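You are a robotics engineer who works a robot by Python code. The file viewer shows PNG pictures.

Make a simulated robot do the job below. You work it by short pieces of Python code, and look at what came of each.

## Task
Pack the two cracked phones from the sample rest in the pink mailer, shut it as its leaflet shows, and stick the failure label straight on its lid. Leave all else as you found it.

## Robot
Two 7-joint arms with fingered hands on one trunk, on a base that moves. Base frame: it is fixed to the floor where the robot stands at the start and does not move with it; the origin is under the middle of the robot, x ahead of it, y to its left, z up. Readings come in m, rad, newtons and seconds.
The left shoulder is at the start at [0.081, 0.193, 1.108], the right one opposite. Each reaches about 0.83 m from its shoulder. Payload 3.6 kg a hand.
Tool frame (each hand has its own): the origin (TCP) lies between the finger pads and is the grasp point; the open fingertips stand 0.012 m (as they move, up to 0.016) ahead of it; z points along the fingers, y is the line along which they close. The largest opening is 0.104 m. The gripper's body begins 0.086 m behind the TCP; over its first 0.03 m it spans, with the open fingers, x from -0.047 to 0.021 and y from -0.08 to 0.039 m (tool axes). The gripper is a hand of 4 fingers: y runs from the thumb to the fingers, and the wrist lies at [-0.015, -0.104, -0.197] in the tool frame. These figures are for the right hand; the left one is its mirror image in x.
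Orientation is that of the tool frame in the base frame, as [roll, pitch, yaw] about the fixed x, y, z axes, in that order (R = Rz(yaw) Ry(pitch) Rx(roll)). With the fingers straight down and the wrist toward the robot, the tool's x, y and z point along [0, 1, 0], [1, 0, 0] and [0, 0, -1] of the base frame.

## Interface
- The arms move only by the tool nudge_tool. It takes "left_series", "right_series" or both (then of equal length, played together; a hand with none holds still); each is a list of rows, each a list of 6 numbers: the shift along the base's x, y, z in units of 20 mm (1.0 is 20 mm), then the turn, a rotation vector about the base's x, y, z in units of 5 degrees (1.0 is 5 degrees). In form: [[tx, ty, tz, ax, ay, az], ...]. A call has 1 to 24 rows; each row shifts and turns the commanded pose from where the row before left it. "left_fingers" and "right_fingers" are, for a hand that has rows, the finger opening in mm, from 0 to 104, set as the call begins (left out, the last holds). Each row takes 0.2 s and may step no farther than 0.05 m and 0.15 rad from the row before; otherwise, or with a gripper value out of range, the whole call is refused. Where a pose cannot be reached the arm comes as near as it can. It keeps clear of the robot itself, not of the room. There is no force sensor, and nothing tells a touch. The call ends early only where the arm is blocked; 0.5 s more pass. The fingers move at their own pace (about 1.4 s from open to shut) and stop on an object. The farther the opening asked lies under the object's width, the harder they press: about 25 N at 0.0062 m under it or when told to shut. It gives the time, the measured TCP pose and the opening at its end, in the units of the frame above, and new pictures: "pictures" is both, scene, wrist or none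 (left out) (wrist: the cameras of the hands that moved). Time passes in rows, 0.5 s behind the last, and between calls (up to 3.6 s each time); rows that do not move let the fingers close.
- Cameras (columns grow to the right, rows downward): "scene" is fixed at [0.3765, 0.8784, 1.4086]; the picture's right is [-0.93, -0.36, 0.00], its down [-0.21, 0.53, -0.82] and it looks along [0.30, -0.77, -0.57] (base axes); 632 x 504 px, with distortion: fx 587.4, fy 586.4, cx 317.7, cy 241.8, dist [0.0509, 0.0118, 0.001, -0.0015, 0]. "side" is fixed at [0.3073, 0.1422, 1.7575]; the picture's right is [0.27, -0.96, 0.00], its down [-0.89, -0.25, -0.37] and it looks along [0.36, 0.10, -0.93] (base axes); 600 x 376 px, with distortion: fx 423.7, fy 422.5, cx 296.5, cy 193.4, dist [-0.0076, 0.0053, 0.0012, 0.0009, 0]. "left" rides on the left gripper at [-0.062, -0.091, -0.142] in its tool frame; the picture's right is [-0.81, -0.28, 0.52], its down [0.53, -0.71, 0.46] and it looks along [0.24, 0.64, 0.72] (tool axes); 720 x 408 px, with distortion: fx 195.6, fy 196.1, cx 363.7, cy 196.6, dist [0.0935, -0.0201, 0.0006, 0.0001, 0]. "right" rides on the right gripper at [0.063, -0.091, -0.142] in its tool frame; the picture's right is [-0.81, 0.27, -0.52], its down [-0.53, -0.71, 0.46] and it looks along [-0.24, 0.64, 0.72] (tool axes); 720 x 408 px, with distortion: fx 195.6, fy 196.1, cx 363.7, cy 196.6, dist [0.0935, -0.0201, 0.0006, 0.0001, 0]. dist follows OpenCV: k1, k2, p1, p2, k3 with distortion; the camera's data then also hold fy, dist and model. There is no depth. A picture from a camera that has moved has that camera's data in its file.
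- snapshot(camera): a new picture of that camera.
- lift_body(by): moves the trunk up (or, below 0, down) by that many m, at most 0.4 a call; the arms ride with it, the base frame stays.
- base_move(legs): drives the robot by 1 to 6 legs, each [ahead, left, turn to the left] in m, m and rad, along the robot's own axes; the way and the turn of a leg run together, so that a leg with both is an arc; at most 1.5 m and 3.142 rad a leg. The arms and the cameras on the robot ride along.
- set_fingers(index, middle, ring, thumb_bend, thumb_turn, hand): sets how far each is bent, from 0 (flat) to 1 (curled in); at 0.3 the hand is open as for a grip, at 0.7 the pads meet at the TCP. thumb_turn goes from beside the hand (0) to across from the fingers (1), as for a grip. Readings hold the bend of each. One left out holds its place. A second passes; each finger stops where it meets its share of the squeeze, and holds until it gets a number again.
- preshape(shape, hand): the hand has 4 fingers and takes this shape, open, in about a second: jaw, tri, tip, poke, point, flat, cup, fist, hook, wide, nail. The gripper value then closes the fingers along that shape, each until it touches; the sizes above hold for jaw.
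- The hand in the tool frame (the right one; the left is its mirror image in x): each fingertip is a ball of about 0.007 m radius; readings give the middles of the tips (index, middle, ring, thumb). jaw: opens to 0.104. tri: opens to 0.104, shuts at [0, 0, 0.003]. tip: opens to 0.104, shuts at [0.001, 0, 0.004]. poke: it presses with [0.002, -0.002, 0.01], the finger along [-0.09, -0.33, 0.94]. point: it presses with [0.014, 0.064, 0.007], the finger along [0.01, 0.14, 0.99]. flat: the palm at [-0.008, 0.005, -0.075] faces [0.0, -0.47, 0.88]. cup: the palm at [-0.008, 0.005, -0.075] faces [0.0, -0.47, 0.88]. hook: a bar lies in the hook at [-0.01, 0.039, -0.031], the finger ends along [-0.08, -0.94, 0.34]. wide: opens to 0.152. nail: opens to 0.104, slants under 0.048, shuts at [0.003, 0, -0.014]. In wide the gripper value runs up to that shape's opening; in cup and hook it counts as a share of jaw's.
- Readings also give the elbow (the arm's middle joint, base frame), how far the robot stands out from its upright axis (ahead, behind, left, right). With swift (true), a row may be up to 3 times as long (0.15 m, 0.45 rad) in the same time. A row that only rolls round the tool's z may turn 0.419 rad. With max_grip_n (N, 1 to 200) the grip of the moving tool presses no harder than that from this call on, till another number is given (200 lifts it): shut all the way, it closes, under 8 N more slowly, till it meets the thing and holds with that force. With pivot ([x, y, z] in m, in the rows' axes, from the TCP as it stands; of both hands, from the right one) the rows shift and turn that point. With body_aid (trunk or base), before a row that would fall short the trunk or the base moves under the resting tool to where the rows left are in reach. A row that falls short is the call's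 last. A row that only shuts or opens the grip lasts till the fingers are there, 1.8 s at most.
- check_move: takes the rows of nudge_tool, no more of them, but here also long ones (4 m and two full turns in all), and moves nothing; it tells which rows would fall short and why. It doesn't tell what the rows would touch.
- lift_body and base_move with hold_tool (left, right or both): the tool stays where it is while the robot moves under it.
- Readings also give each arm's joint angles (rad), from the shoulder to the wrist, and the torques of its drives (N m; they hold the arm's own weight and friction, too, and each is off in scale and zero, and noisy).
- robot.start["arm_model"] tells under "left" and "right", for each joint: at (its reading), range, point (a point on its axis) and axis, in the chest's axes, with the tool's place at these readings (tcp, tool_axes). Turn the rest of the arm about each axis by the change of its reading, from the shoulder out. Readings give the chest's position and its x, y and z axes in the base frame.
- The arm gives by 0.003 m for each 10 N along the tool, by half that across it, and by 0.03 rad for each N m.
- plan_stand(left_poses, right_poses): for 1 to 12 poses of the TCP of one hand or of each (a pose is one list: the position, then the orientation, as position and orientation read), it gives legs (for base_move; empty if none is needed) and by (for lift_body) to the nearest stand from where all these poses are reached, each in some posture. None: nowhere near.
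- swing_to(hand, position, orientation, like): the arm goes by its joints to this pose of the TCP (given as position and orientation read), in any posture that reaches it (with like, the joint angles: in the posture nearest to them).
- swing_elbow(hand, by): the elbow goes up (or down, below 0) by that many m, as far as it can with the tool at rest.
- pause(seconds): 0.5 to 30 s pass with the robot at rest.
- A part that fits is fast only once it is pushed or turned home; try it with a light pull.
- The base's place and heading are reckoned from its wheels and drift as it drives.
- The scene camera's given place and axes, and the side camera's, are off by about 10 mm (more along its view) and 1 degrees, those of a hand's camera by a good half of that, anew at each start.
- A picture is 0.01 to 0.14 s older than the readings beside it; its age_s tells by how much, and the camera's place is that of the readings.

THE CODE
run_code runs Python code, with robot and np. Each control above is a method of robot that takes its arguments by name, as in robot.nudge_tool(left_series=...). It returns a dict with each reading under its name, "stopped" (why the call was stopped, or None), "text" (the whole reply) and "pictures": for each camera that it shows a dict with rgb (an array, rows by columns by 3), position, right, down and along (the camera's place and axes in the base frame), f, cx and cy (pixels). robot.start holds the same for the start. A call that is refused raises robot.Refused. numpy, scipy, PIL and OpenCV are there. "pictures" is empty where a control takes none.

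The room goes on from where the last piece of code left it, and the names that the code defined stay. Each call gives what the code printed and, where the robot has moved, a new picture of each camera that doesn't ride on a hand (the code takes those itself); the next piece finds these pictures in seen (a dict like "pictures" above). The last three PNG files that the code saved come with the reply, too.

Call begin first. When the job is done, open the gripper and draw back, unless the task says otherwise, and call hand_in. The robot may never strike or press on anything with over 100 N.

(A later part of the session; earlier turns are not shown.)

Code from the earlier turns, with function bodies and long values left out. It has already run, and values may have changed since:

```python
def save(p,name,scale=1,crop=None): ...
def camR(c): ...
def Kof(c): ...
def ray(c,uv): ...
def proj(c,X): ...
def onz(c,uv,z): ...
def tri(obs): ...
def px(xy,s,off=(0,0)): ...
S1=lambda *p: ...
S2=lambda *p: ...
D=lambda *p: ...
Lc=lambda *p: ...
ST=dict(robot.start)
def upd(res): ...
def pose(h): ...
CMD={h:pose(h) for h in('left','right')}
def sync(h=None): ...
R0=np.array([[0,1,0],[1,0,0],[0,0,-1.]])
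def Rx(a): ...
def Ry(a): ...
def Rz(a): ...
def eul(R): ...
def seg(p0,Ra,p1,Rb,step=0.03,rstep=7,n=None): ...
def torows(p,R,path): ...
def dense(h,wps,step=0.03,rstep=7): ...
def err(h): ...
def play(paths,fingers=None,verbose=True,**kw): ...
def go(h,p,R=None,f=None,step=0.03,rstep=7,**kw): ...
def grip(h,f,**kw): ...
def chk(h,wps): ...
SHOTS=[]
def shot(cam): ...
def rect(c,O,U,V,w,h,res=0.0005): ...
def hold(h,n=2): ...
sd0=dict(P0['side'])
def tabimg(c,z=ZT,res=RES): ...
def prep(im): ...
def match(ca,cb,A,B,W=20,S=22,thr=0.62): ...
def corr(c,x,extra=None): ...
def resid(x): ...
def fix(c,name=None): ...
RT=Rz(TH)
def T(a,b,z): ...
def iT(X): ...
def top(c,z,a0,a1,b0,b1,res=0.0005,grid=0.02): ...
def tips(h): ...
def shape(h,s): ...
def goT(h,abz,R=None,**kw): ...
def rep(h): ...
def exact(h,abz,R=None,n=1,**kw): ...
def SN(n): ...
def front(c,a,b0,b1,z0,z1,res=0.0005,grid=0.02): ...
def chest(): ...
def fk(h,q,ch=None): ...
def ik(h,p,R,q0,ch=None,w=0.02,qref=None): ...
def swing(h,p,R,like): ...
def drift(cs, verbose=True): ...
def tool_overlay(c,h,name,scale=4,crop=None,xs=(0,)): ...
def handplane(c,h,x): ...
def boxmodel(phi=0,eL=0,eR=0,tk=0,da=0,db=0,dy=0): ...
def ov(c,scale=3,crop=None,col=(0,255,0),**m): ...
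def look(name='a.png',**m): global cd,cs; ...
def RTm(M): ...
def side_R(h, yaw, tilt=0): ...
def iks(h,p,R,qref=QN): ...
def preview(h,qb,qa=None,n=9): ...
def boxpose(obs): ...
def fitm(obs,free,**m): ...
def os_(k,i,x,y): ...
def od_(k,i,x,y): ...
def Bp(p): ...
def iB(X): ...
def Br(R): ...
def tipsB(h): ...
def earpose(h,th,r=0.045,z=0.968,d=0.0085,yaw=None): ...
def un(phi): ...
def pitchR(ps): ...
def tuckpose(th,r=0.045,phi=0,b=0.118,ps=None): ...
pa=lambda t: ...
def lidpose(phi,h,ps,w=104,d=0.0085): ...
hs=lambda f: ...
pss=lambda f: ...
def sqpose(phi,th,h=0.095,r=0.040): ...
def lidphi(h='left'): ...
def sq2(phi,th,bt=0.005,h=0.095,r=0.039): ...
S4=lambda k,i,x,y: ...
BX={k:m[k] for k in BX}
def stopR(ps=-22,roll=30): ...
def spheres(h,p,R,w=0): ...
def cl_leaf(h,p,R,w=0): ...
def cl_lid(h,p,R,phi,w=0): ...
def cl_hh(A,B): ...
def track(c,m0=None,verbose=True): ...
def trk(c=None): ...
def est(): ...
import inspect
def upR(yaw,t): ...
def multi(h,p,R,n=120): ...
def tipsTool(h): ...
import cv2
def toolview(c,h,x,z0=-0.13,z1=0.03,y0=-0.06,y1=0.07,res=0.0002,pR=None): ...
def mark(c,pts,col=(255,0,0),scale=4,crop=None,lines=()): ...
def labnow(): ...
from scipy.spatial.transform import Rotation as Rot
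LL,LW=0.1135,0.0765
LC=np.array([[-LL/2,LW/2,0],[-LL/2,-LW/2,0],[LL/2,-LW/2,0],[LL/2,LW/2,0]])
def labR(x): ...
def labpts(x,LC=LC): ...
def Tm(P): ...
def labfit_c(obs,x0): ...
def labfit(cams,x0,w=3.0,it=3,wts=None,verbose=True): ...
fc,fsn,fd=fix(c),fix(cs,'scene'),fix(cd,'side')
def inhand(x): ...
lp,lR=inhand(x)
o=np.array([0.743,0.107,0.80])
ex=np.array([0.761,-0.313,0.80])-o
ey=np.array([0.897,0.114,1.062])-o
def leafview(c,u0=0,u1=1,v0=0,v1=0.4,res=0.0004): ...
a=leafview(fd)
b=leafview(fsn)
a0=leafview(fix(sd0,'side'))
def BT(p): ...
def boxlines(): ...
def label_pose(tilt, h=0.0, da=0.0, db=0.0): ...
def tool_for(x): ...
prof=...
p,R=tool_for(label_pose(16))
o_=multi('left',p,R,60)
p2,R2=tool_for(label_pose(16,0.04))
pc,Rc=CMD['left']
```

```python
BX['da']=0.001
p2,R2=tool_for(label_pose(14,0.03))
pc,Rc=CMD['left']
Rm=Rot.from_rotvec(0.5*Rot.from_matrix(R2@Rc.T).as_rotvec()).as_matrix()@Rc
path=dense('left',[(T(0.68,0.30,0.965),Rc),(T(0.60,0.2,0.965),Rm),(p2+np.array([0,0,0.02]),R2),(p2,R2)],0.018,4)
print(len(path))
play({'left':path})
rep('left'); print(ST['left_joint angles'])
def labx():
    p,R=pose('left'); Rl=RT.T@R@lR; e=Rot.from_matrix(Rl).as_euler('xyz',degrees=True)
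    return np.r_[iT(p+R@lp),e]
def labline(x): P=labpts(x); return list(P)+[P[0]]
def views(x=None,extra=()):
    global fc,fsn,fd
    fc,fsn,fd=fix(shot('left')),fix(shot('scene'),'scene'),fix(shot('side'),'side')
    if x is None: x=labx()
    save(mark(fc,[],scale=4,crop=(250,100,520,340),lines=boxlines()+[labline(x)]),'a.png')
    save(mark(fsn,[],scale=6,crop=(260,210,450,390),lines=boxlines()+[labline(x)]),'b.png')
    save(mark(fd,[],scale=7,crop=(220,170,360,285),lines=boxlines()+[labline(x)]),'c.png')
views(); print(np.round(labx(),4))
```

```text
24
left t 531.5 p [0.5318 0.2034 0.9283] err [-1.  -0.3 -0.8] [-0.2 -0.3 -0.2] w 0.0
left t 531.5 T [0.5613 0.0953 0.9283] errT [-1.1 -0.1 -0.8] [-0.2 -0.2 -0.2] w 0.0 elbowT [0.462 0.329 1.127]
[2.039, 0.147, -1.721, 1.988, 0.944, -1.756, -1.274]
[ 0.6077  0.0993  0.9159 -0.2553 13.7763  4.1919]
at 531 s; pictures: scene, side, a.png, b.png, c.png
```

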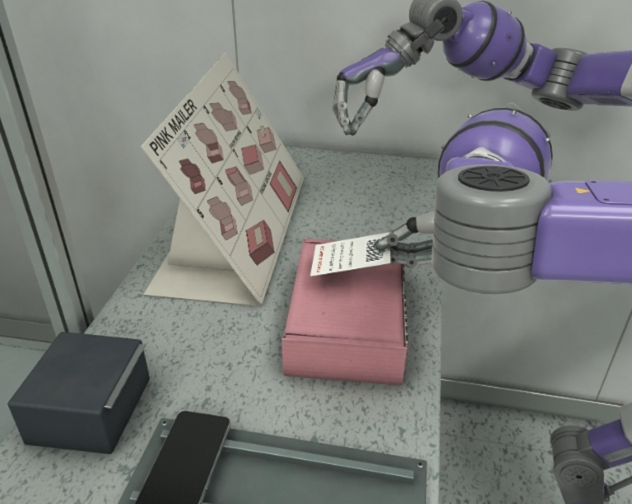

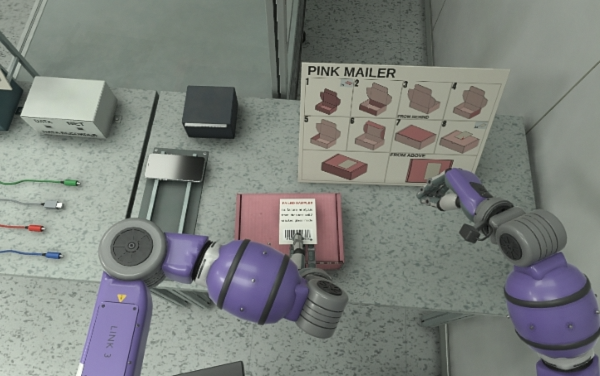

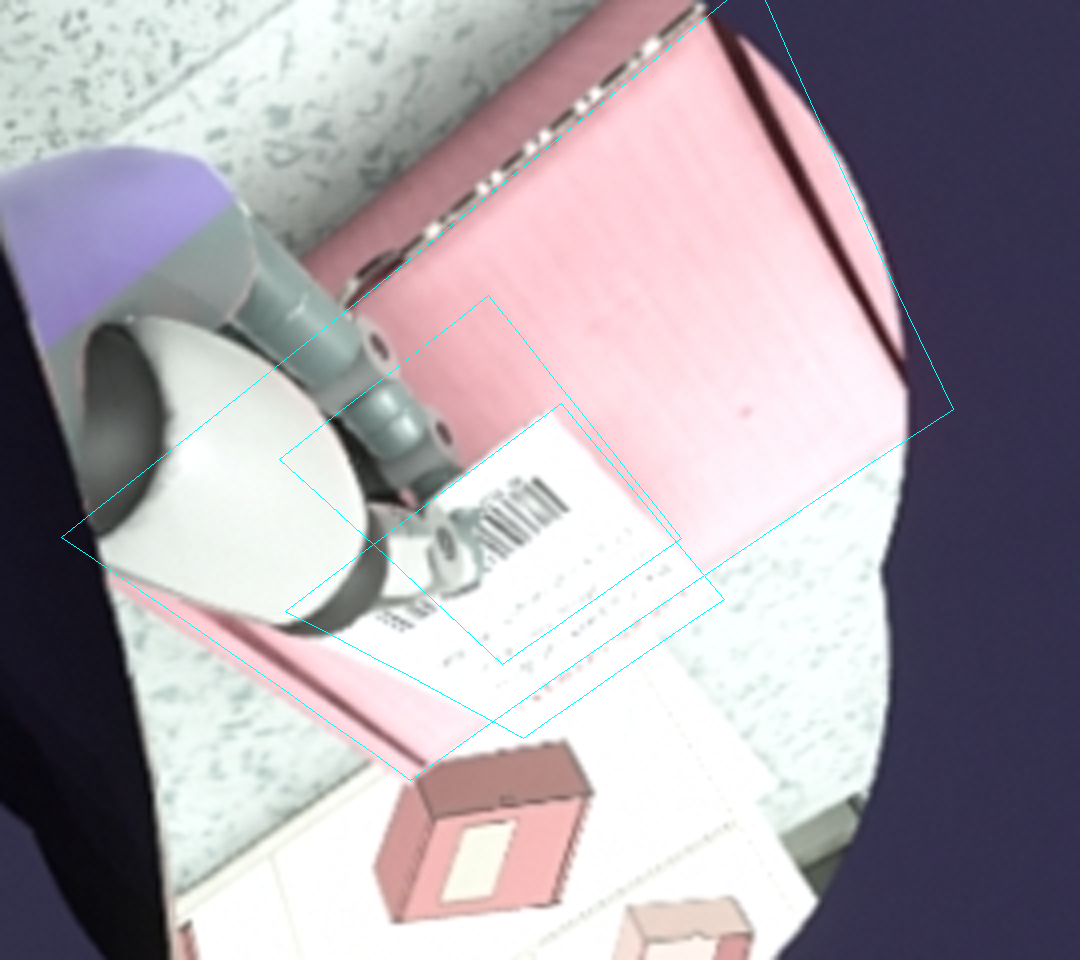

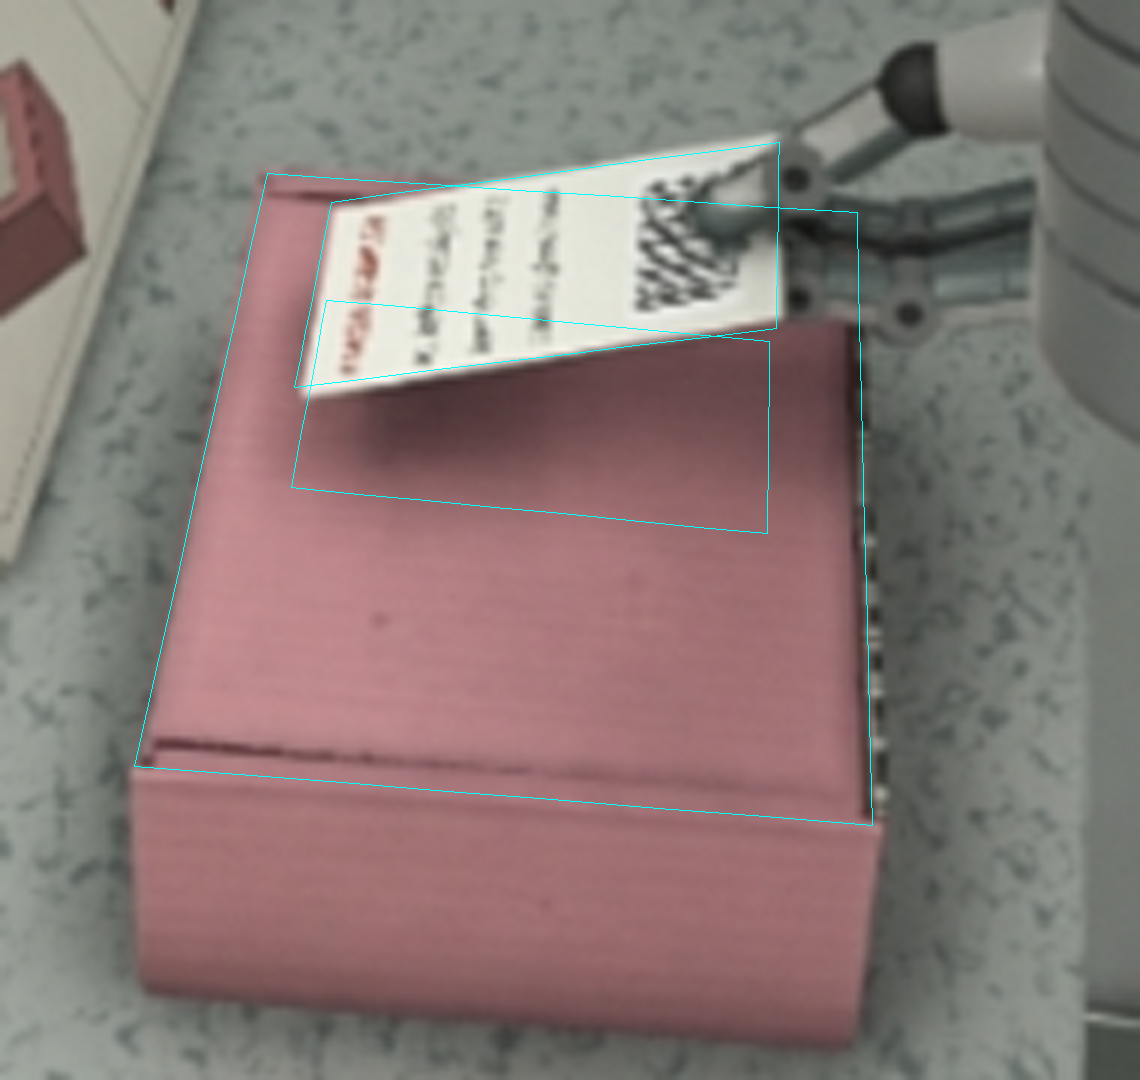

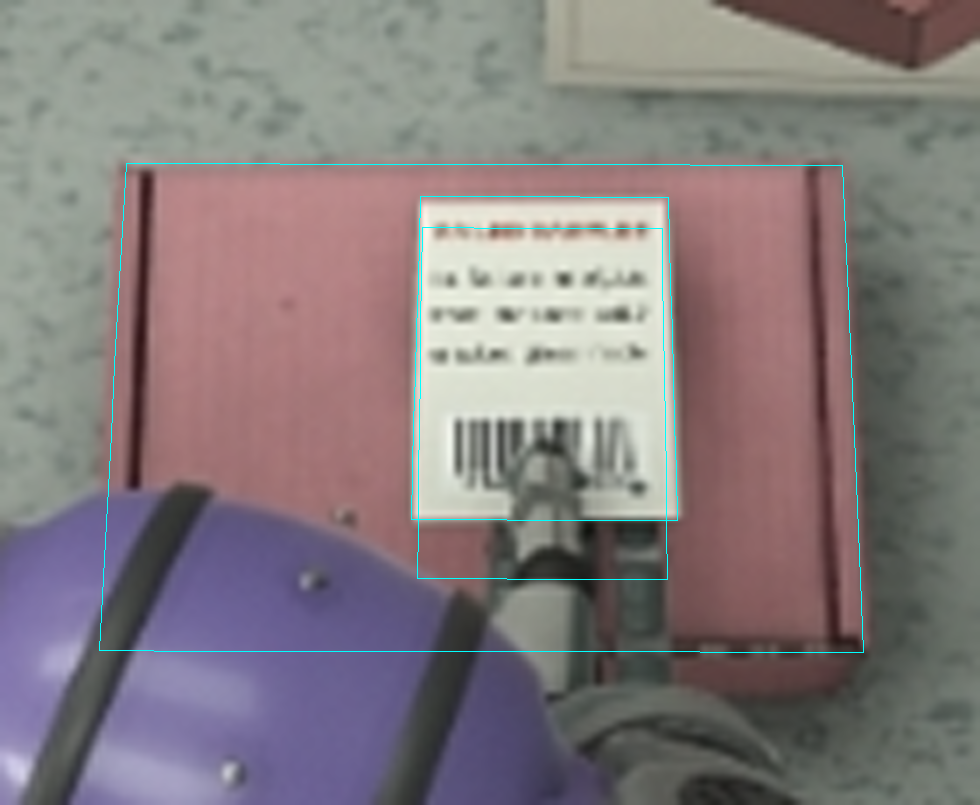

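```python
r=robot.swing_elbow(hand='left',by=0.05); upd(r); print(r['stopped']); sync('left')
rep('left'); print(ST['left_joint angles'])
views()
x=labfit([fsn,fd],labx()); print(np.round(labx(),4))
```

```text
None
left t 532.4 T [0.5613 0.0954 0.9283] errT [0. 0. 0.] [0. 0. 0.] w 0.0 elbowT [0.463 0.323 1.169]
[2.208, 0.115, -1.847, 1.995, 1.061, -1.62, -1.183]
label [0.6065 0.0996 0.9165] roll,pitch,yaw [-0.7 15.8  4.8] n [69, 74] rms 0.17 shifts [-0.   0.1  0.2 -0. ]
[ 0.6076  0.0994  0.9159 -0.2553 13.7763  4.0773]
at 532 s; pictures: scene, side, a.png, b.png, c.png
```

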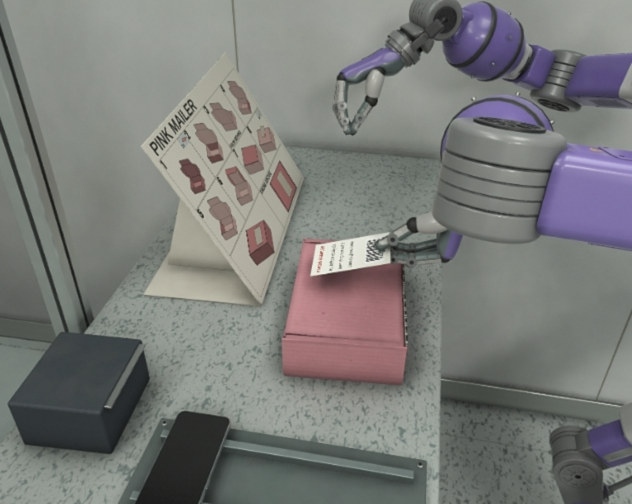

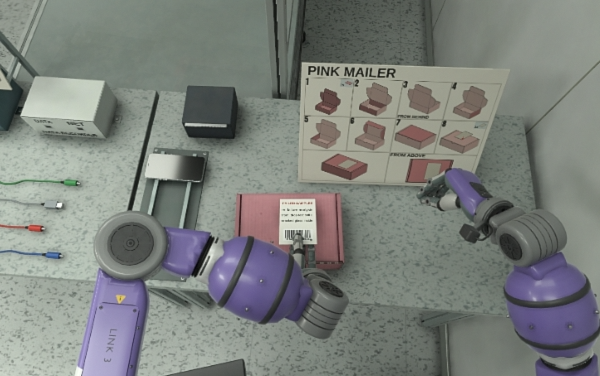

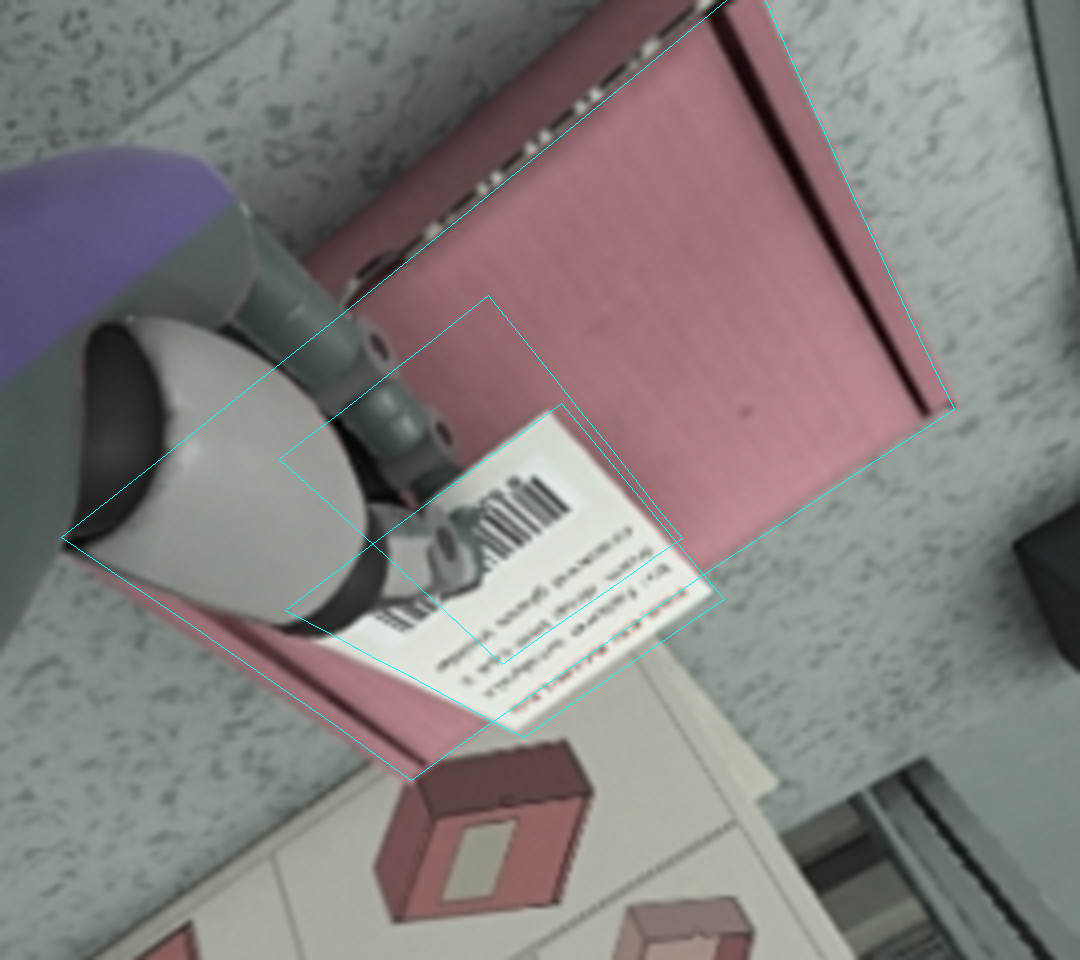

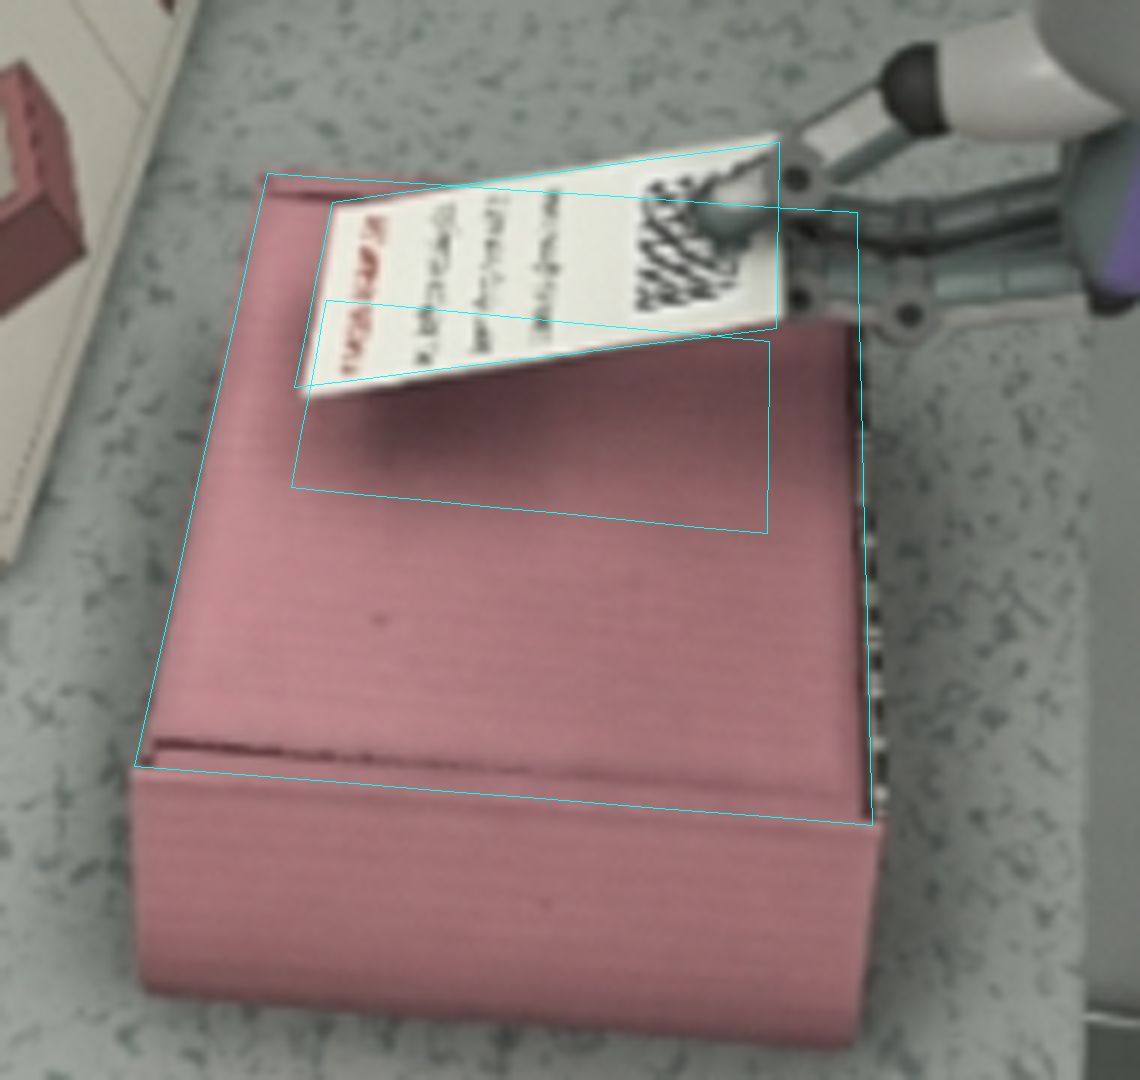

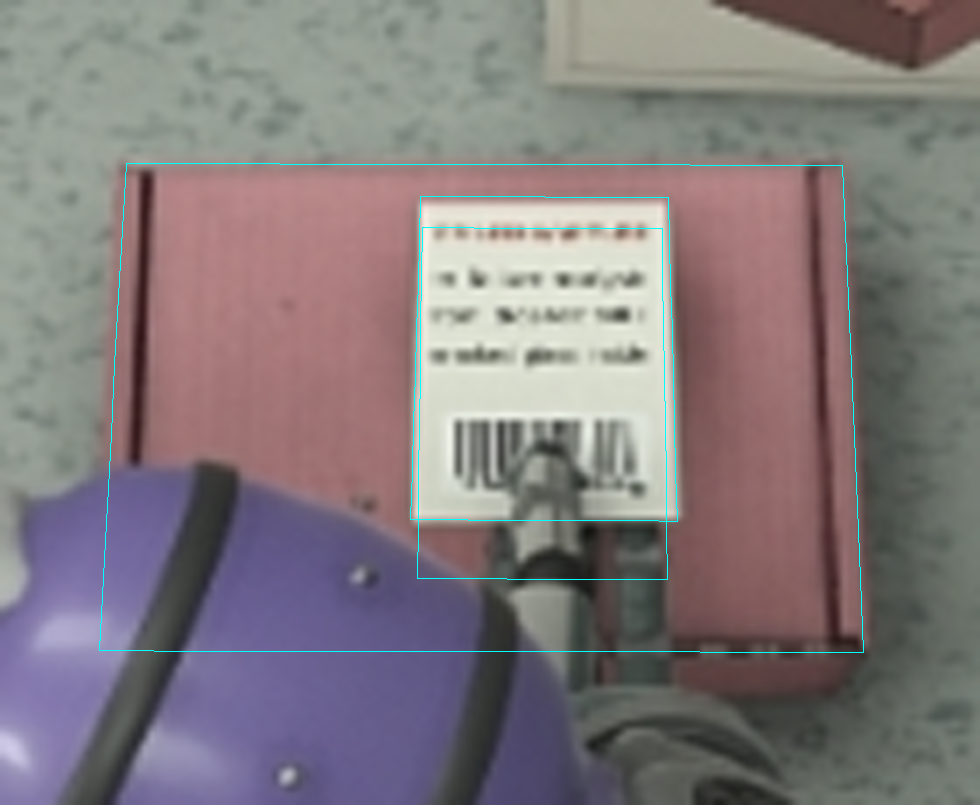

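```python
lp,lR=inhand(x); print(np.round(labx(),4))
shape('right','poke')
print(ST['right_fingertips'],ST['right_bend'])
RP=RT@Rz(80)@Ry(-8)@R0
pin=BT((0.6045+LL/2-0.013,0.105,0.876))
print(pin)
for z in (0.96,0.885):
    o_=multi('right',T(pin[0],pin[1],z),RP,50)
    for m,q,pts in o_[:4]: print(round(m,2),np.round(q,2),'elbow',np.round(pts[3],2),'wrist',np.round(pts[5],2),np.round(pts[6],2))
print(ST['right_joint angles'])
print(chk('right',[(T(0.65,-0.03,1.0),RP),(T(pin[0],pin[1],0.97),RP)]))
print(np.round([iT(v) for v in fk('left',np.array(ST['left_joint angles']))[2]],3))
```

```text
[ 0.6065  0.0996  0.9165 -0.7367 15.8092  4.7737]
poke 0.0 [0.7, 0.92, 0.93, 1.0, 0.95] [[0.0025, 0.0047, 0.0037], [-0.0085, -0.0024, -0.0447], [-0.0258, -0.007, -0.0522], [0.0106, 0.0, -0.0388]]
[[0.0025, 0.0047, 0.0037], [-0.0085, -0.0024, -0.0447], [-0.0258, -0.007, -0.0522], [0.0106, 0.0, -0.0388]] [0.7, 0.92, 0.93, 1.0, 0.95]
[0.6506 0.1028 0.876 ]
0.84 [ 1.81  0.55 -1.12  1.43  1.73 -1.17 -0.64] elbow [ 0.43 -0.21  1.08] wrist [ 0.64 -0.03  1.14] [0.65 0.01 1.1 ]
0.81 [ 1.79  0.54 -1.08  1.43  1.7  -1.19 -0.63] elbow [ 0.43 -0.21  1.07] wrist [ 0.64 -0.03  1.14] [0.65 0.01 1.1 ]
0.79 [ 1.77  0.53 -1.05  1.43  1.68 -1.21 -0.63] elbow [ 0.43 -0.21  1.07] wrist [ 0.64 -0.03  1.14] [0.65 0.01 1.1 ]
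0.59 [ 2.34  0.56 -1.98  1.43 -0.7   0.75  2.21] elbow [ 0.43 -0.21  1.2 ] wrist [ 0.64 -0.03  1.14] [0.65 0.01 1.1 ]
0.97 [ 1.85  0.58 -1.44  1.39  1.89 -0.91 -0.78] elbow [ 0.42 -0.22  1.08] wrist [ 0.64 -0.03  1.07] [0.65 0.01 1.03]
0.86 [ 1.94  0.59 -1.57  1.39  2.   -0.84 -0.81] elbow [ 0.43 -0.22  1.1 ] wrist [ 0.64 -0.03  1.07] [0.65 0.01 1.03]
0.78 [ 1.54  0.46 -0.9   1.39  1.51 -1.23 -0.73] elbow [ 0.41 -0.19  1.01] wrist [ 0.64 -0.03  1.07] [0.65 0.01 1.03]
0.69 [ 1.47  0.4  -0.76  1.39  1.41 -1.32 -0.74] elbow [ 0.4  -0.17  0.99] wrist [ 0.64 -0.03  1.07] [0.65 0.01 1.03]
[1.255, 1.056, -0.379, 1.836, 1.309, -1.223, 0.572]
every row is in reach
right fingertips at the last pose, as now bent (base frame): [[0.614, 0.233, 0.969], [0.625, 0.22, 1.017], [0.641, 0.215, 1.023], [0.606, 0.224, 1.011]]
[[0.151 0.246 1.143]
 [0.151 0.314 1.143]
 [0.243 0.325 1.153]
 [0.463 0.323 1.17 ]
 [0.466 0.23  1.144]
 [0.412 0.05  1.089]
 [0.442 0.058 1.044]]
at 534 s; pictures: scene, side
```

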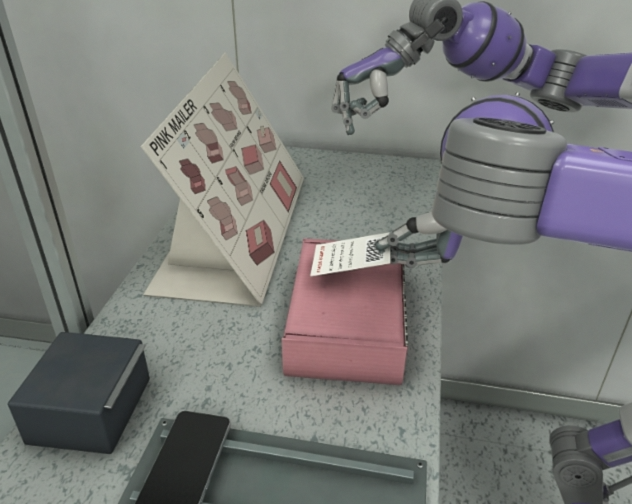

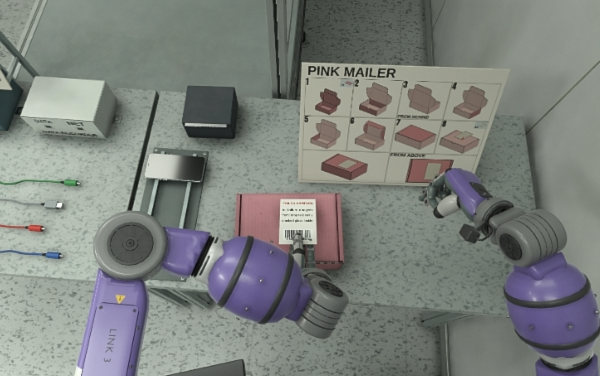

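```python
pc,Rc=CMD['right']
Rm=Rot.from_rotvec(0.6*Rot.from_matrix(RP@Rc.T).as_rotvec()).as_matrix()@Rc
tipR=np.array([0.0025,0.0047,0.0037])
def pokeP(a,b,z,R=None):   # TCP for tip centre at T(a,b,z)
    R=RP if R is None else R
    return T(a,b,z)-R@tipR
path=dense('right',[(T(0.65,-0.02,1.0),Rm),(pokeP(pin[0],pin[1],0.97),RP)],0.02,5)
print(len(path))
play({'right':path})
rep('right'); rep('left'); print(tips('right')); print(ST['right_joint angles'],ST['chest position'])
views()
cr=shot('right'); save(mark(fix(cr),[],scale=2,lines=boxlines()+[labline(labx())]),'a.png')
```

```text
17
right t 537.9 p [0.618  0.2231 0.9746] err [-2.4 -0.1  1.6] [-0.3  0.1  0.1] w 0.0
right t 537.9 T [0.6497 0.0977 0.9746] errT [-2.4  0.4  1.6] [-0.3  0.2  0.1] w 0.0 elbowT [ 0.427 -0.18   1.033]
left t 537.9 T [0.5613 0.0954 0.9282] errT [ 0.   0.  -0.1] [-0.   0.1 -0. ] w 0.0 elbowT [0.463 0.323 1.169]
[[0.6475 0.0992 0.9713]
 [0.6569 0.086  1.0202]
 [0.6716 0.0797 1.0283]
 [0.6425 0.0901 1.0144]]
[1.635, 0.41, -0.733, 1.422, 1.475, -1.45, -0.62] [0.1083, 0.1454, 1.1531]
at 538 s; pictures: scene, side, b.png, c.png, a.png
```

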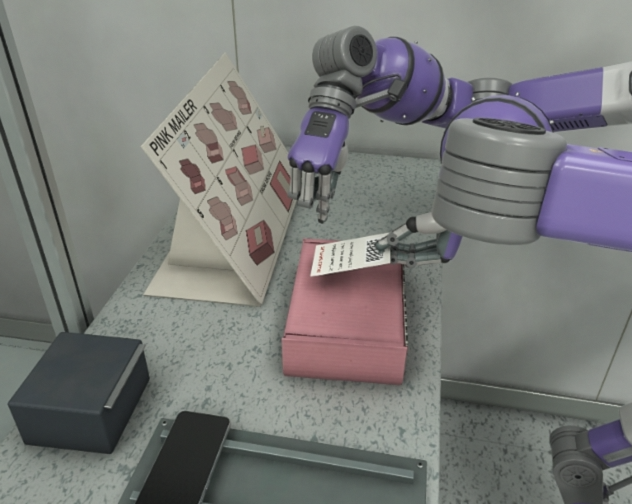

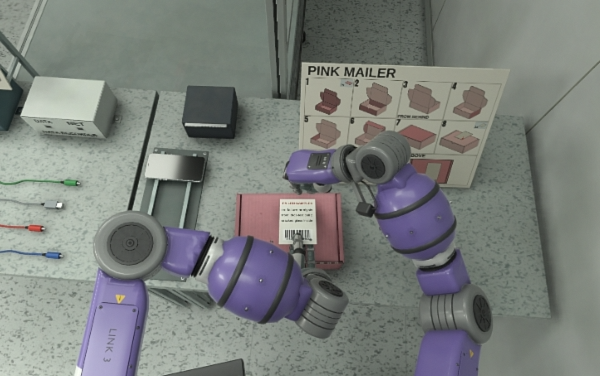

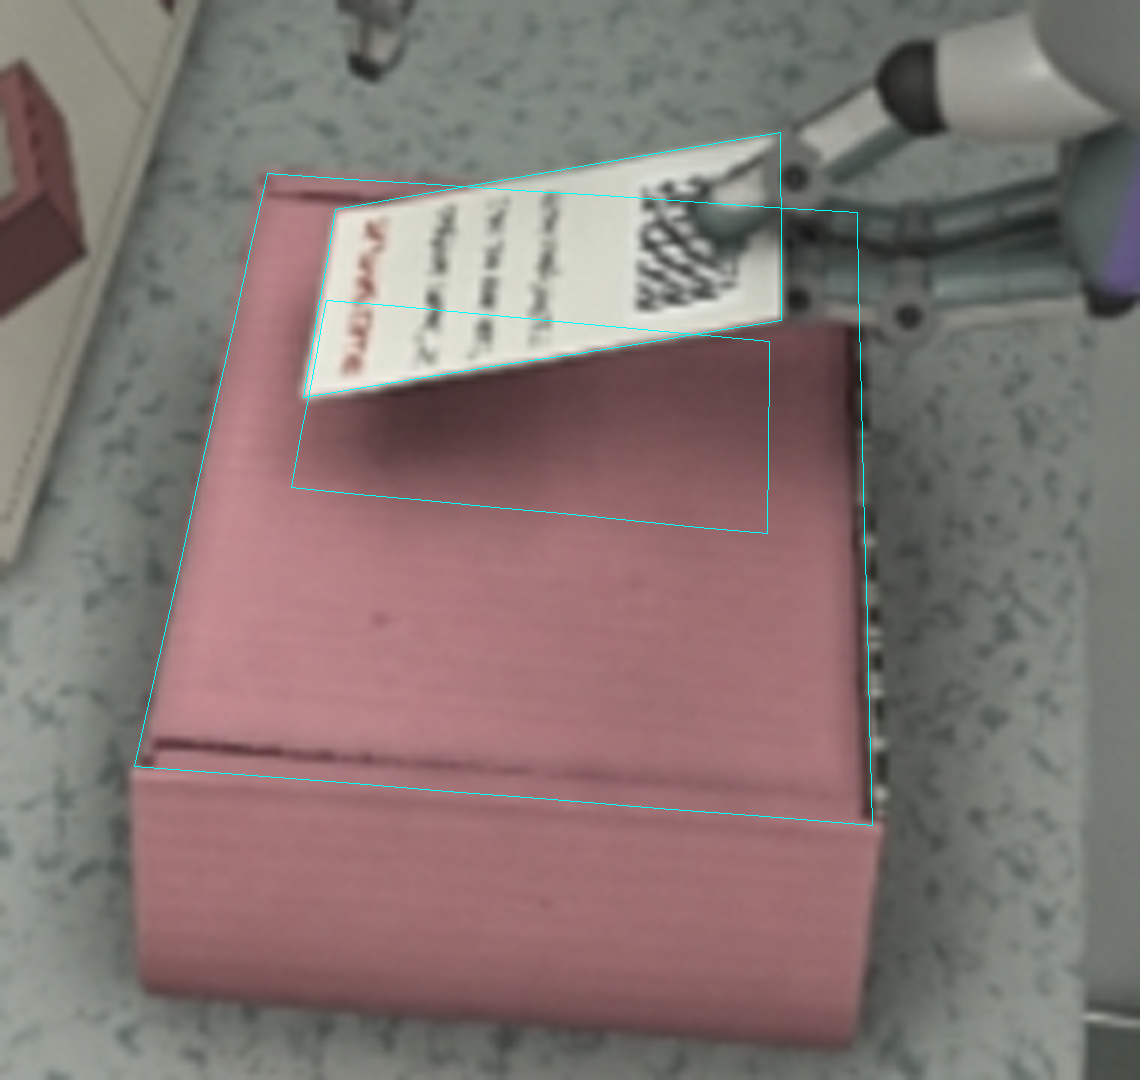

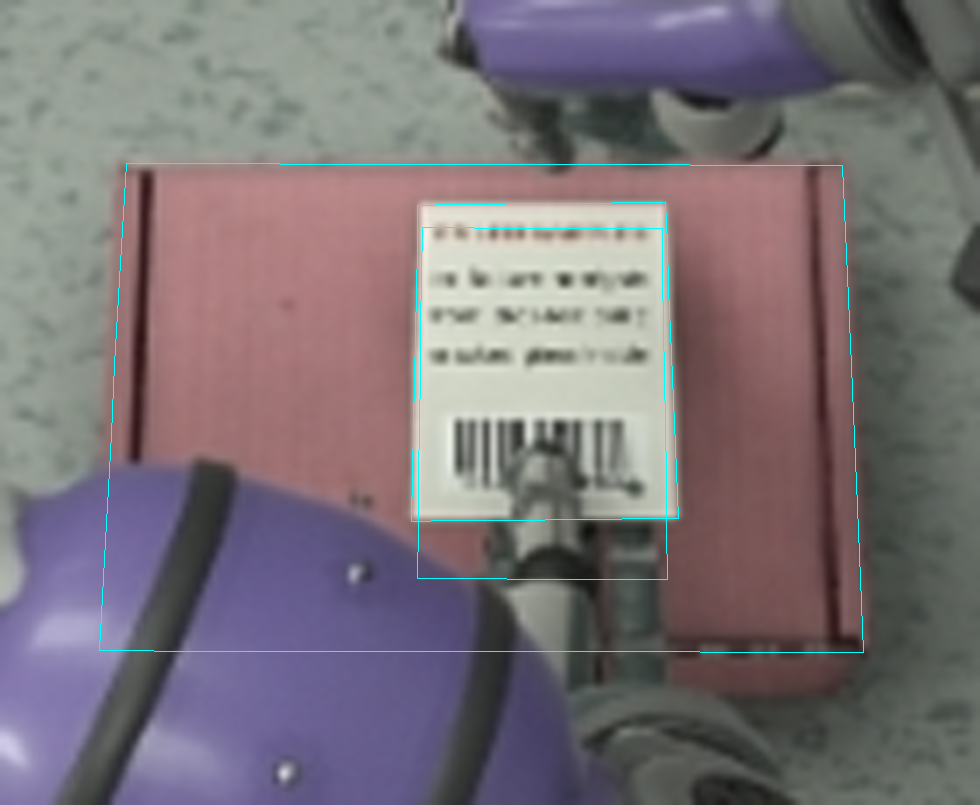

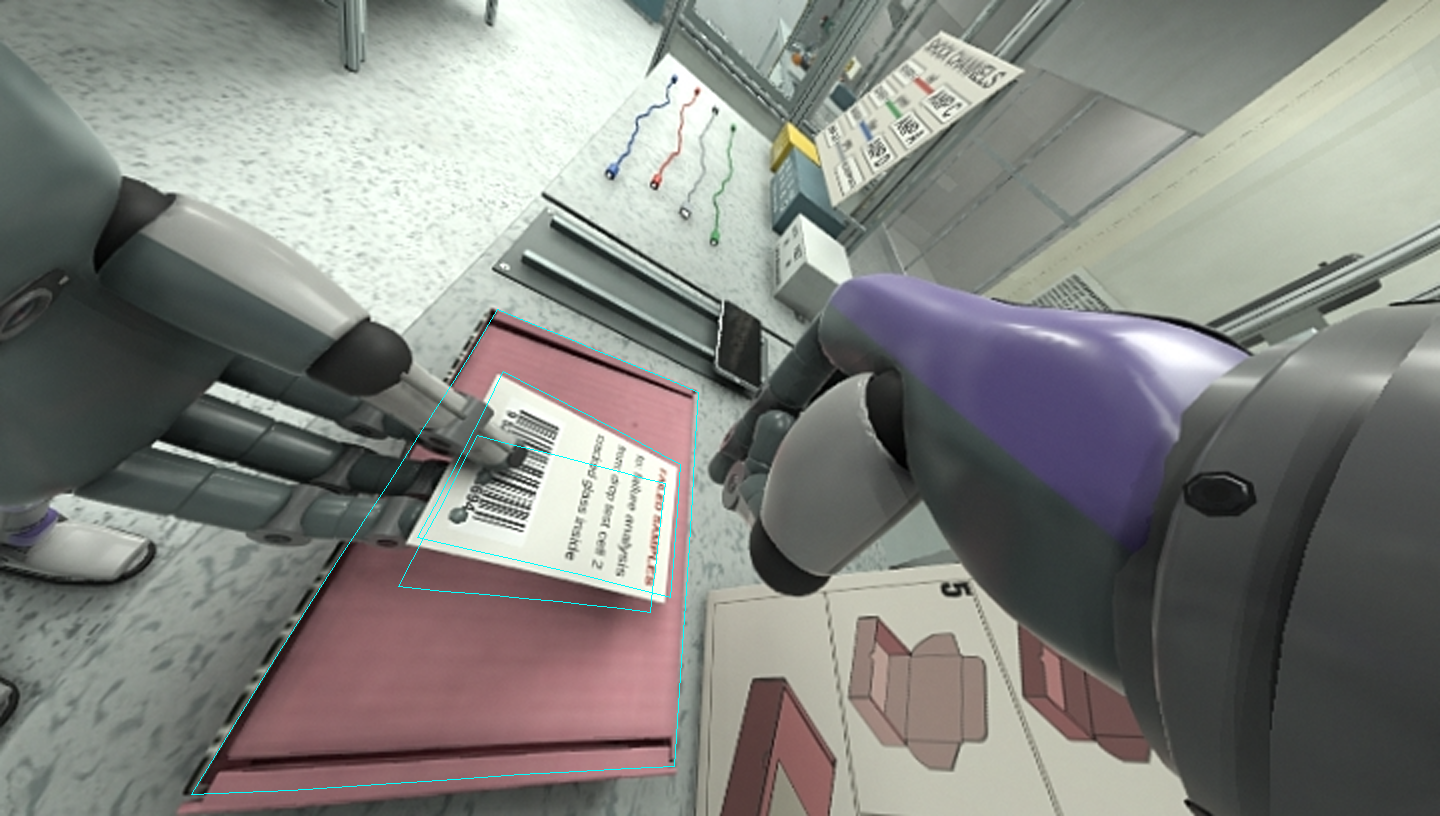

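```python
p,R=tool_for(label_pose(14,0.006))
go('left',p,R,step=0.005,rstep=1)
print(np.round(labx(),4), np.round(label_pose(14,0.006),4))
def views2(x=None):
    global fc,fsn,fd,fr
    fc,fsn,fd,fr=fix(shot('left')),fix(shot('scene'),'scene'),fix(shot('side'),'side'),fix(shot('right'))
    if x is None:
        x=labfit([fsn,fd],labx())
    save(mark(fr,[],scale=4,crop=(130,130,400,370),lines=boxlines()),'a.png')
    save(mark(fsn,[],scale=7,crop=(280,210,450,330),lines=boxlines()+[labline(x)]),'b.png')
    save(mark(fd,[],scale=7,crop=(220,170,360,285),lines=boxlines()),'c.png')
    return x
x=views2(); print(np.round(labpts(x),4)); print(trk())
```

```text
left t 539.5 p [0.5336 0.2049 0.904 ] err [0.2 0.9 1.1] [-0.2  0.4 -0.1] w 0.0
[ 0.609   0.1003  0.8933 -0.037  14.4395  4.321 ] [ 0.6086  0.0996  0.8925  0.     14.      4.42  ]
label [0.609  0.1001 0.8923] roll,pitch,yaw [ 0.3 14.9  4.4] n [66, 65] rms 0.14 shifts [ 0.   0.1  0.2 -0.1]
[[0.5514 0.134  0.9071]
 [0.5572 0.0577 0.9067]
 [0.6666 0.0662 0.8776]
 [0.6608 0.1425 0.878 ]]
{'da': 0.0002, 'db': -0.0055, 'dy': 4.47}
at 540 s; pictures: scene, side, a.png, b.png, c.png
```

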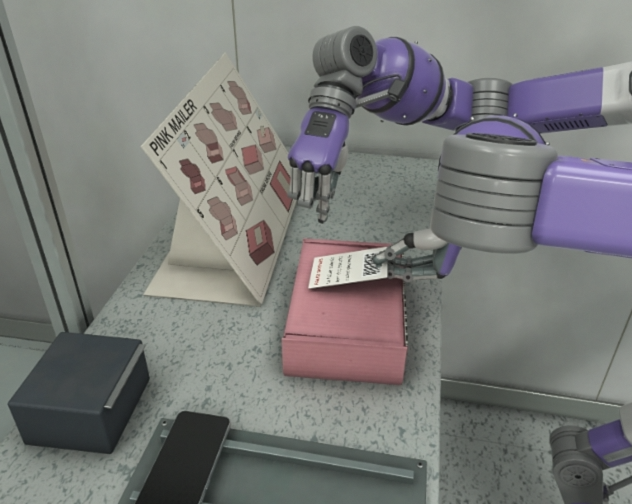

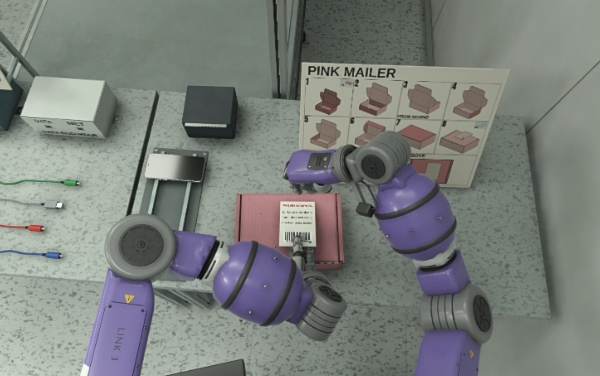

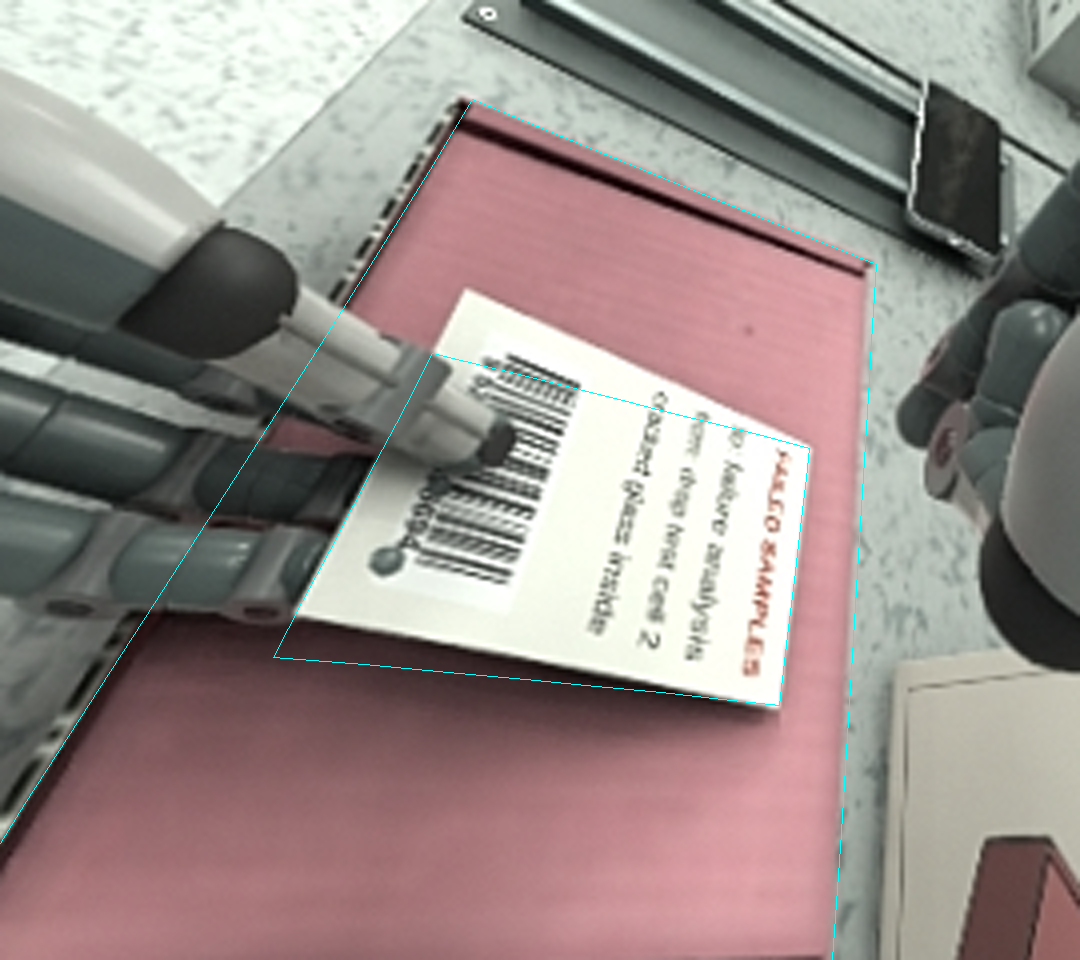

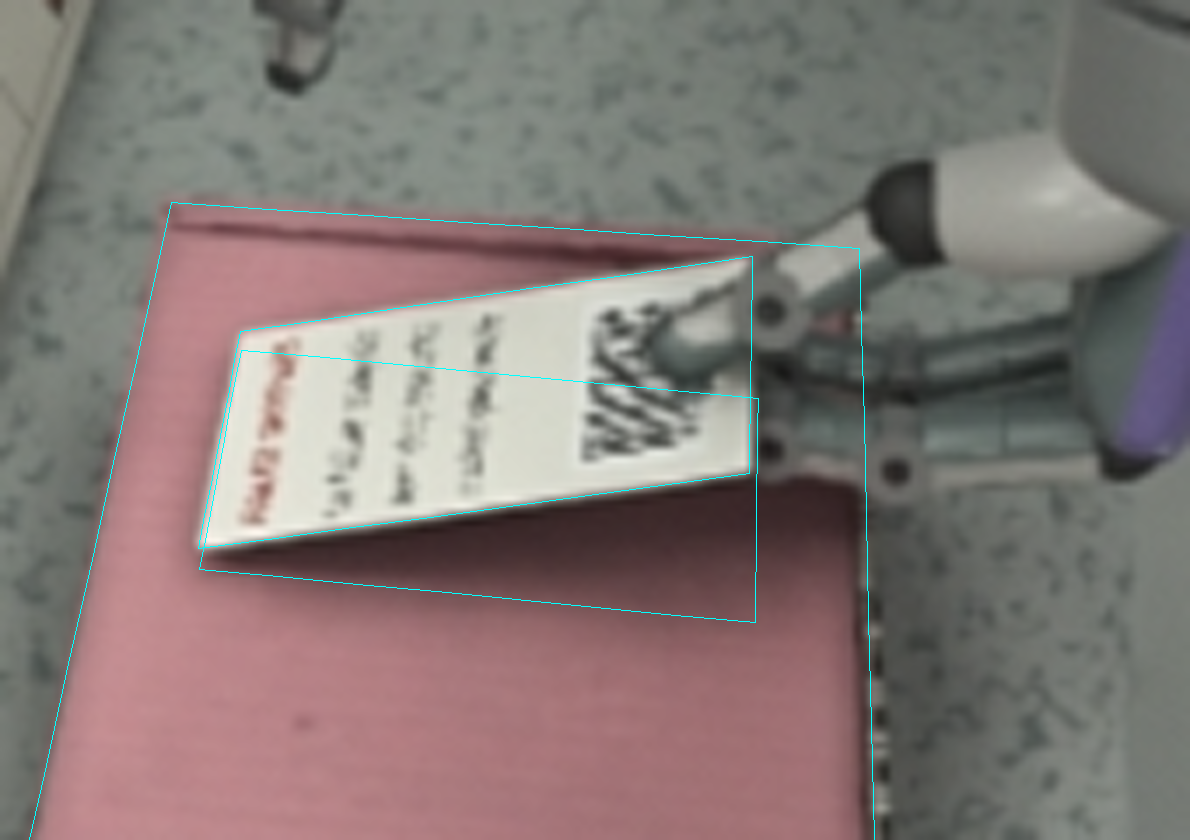

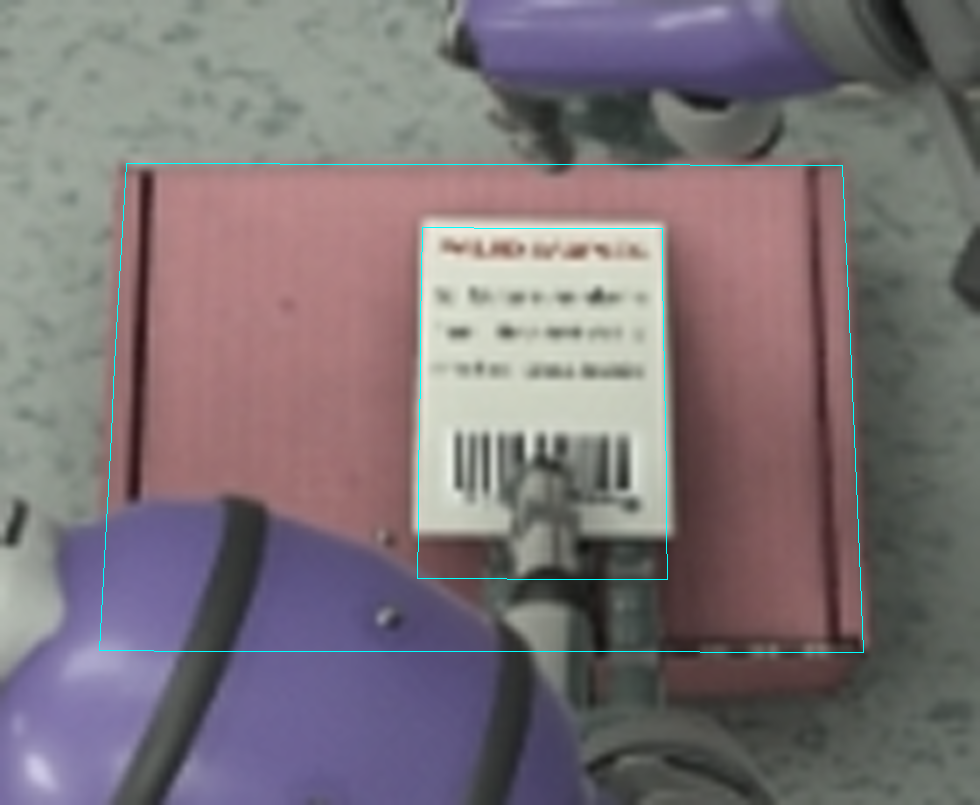

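```python
lp,lR=inhand(x)
p,R=CMD['left']
go('left',p+RT@np.array([-0.001,0,-0.0065]),R,step=0.0022)
print(np.round(labx(),4)); print(tips('left'))
x=views2(); print(np.round(labpts(x),4))
```

```text
left t 540.4 p [0.5316 0.2035 0.9007] err [-0.8 -0.3  4.3] [-0.3  0.5 -0. ] w 0.0
[ 0.6067  0.0992  0.8889  0.2115 15.031   4.488 ]
[[0.5619 0.1015 0.8957]
 [0.5644 0.0859 0.8956]
 [0.5629 0.0694 0.8947]
 [0.5664 0.0942 0.9054]]
label [0.6078 0.0997 0.89  ] roll,pitch,yaw [-2.2 15.   4.3] n [66, 69] rms 0.13 shifts [ 0.   0.1  0.2 -0.1]
[[0.5499 0.1337 0.9033]
 [0.5564 0.0576 0.9062]
 [0.6657 0.0658 0.8767]
 [0.6592 0.1419 0.8738]]
at 541 s; pictures: scene, side, a.png, b.png, c.png
```

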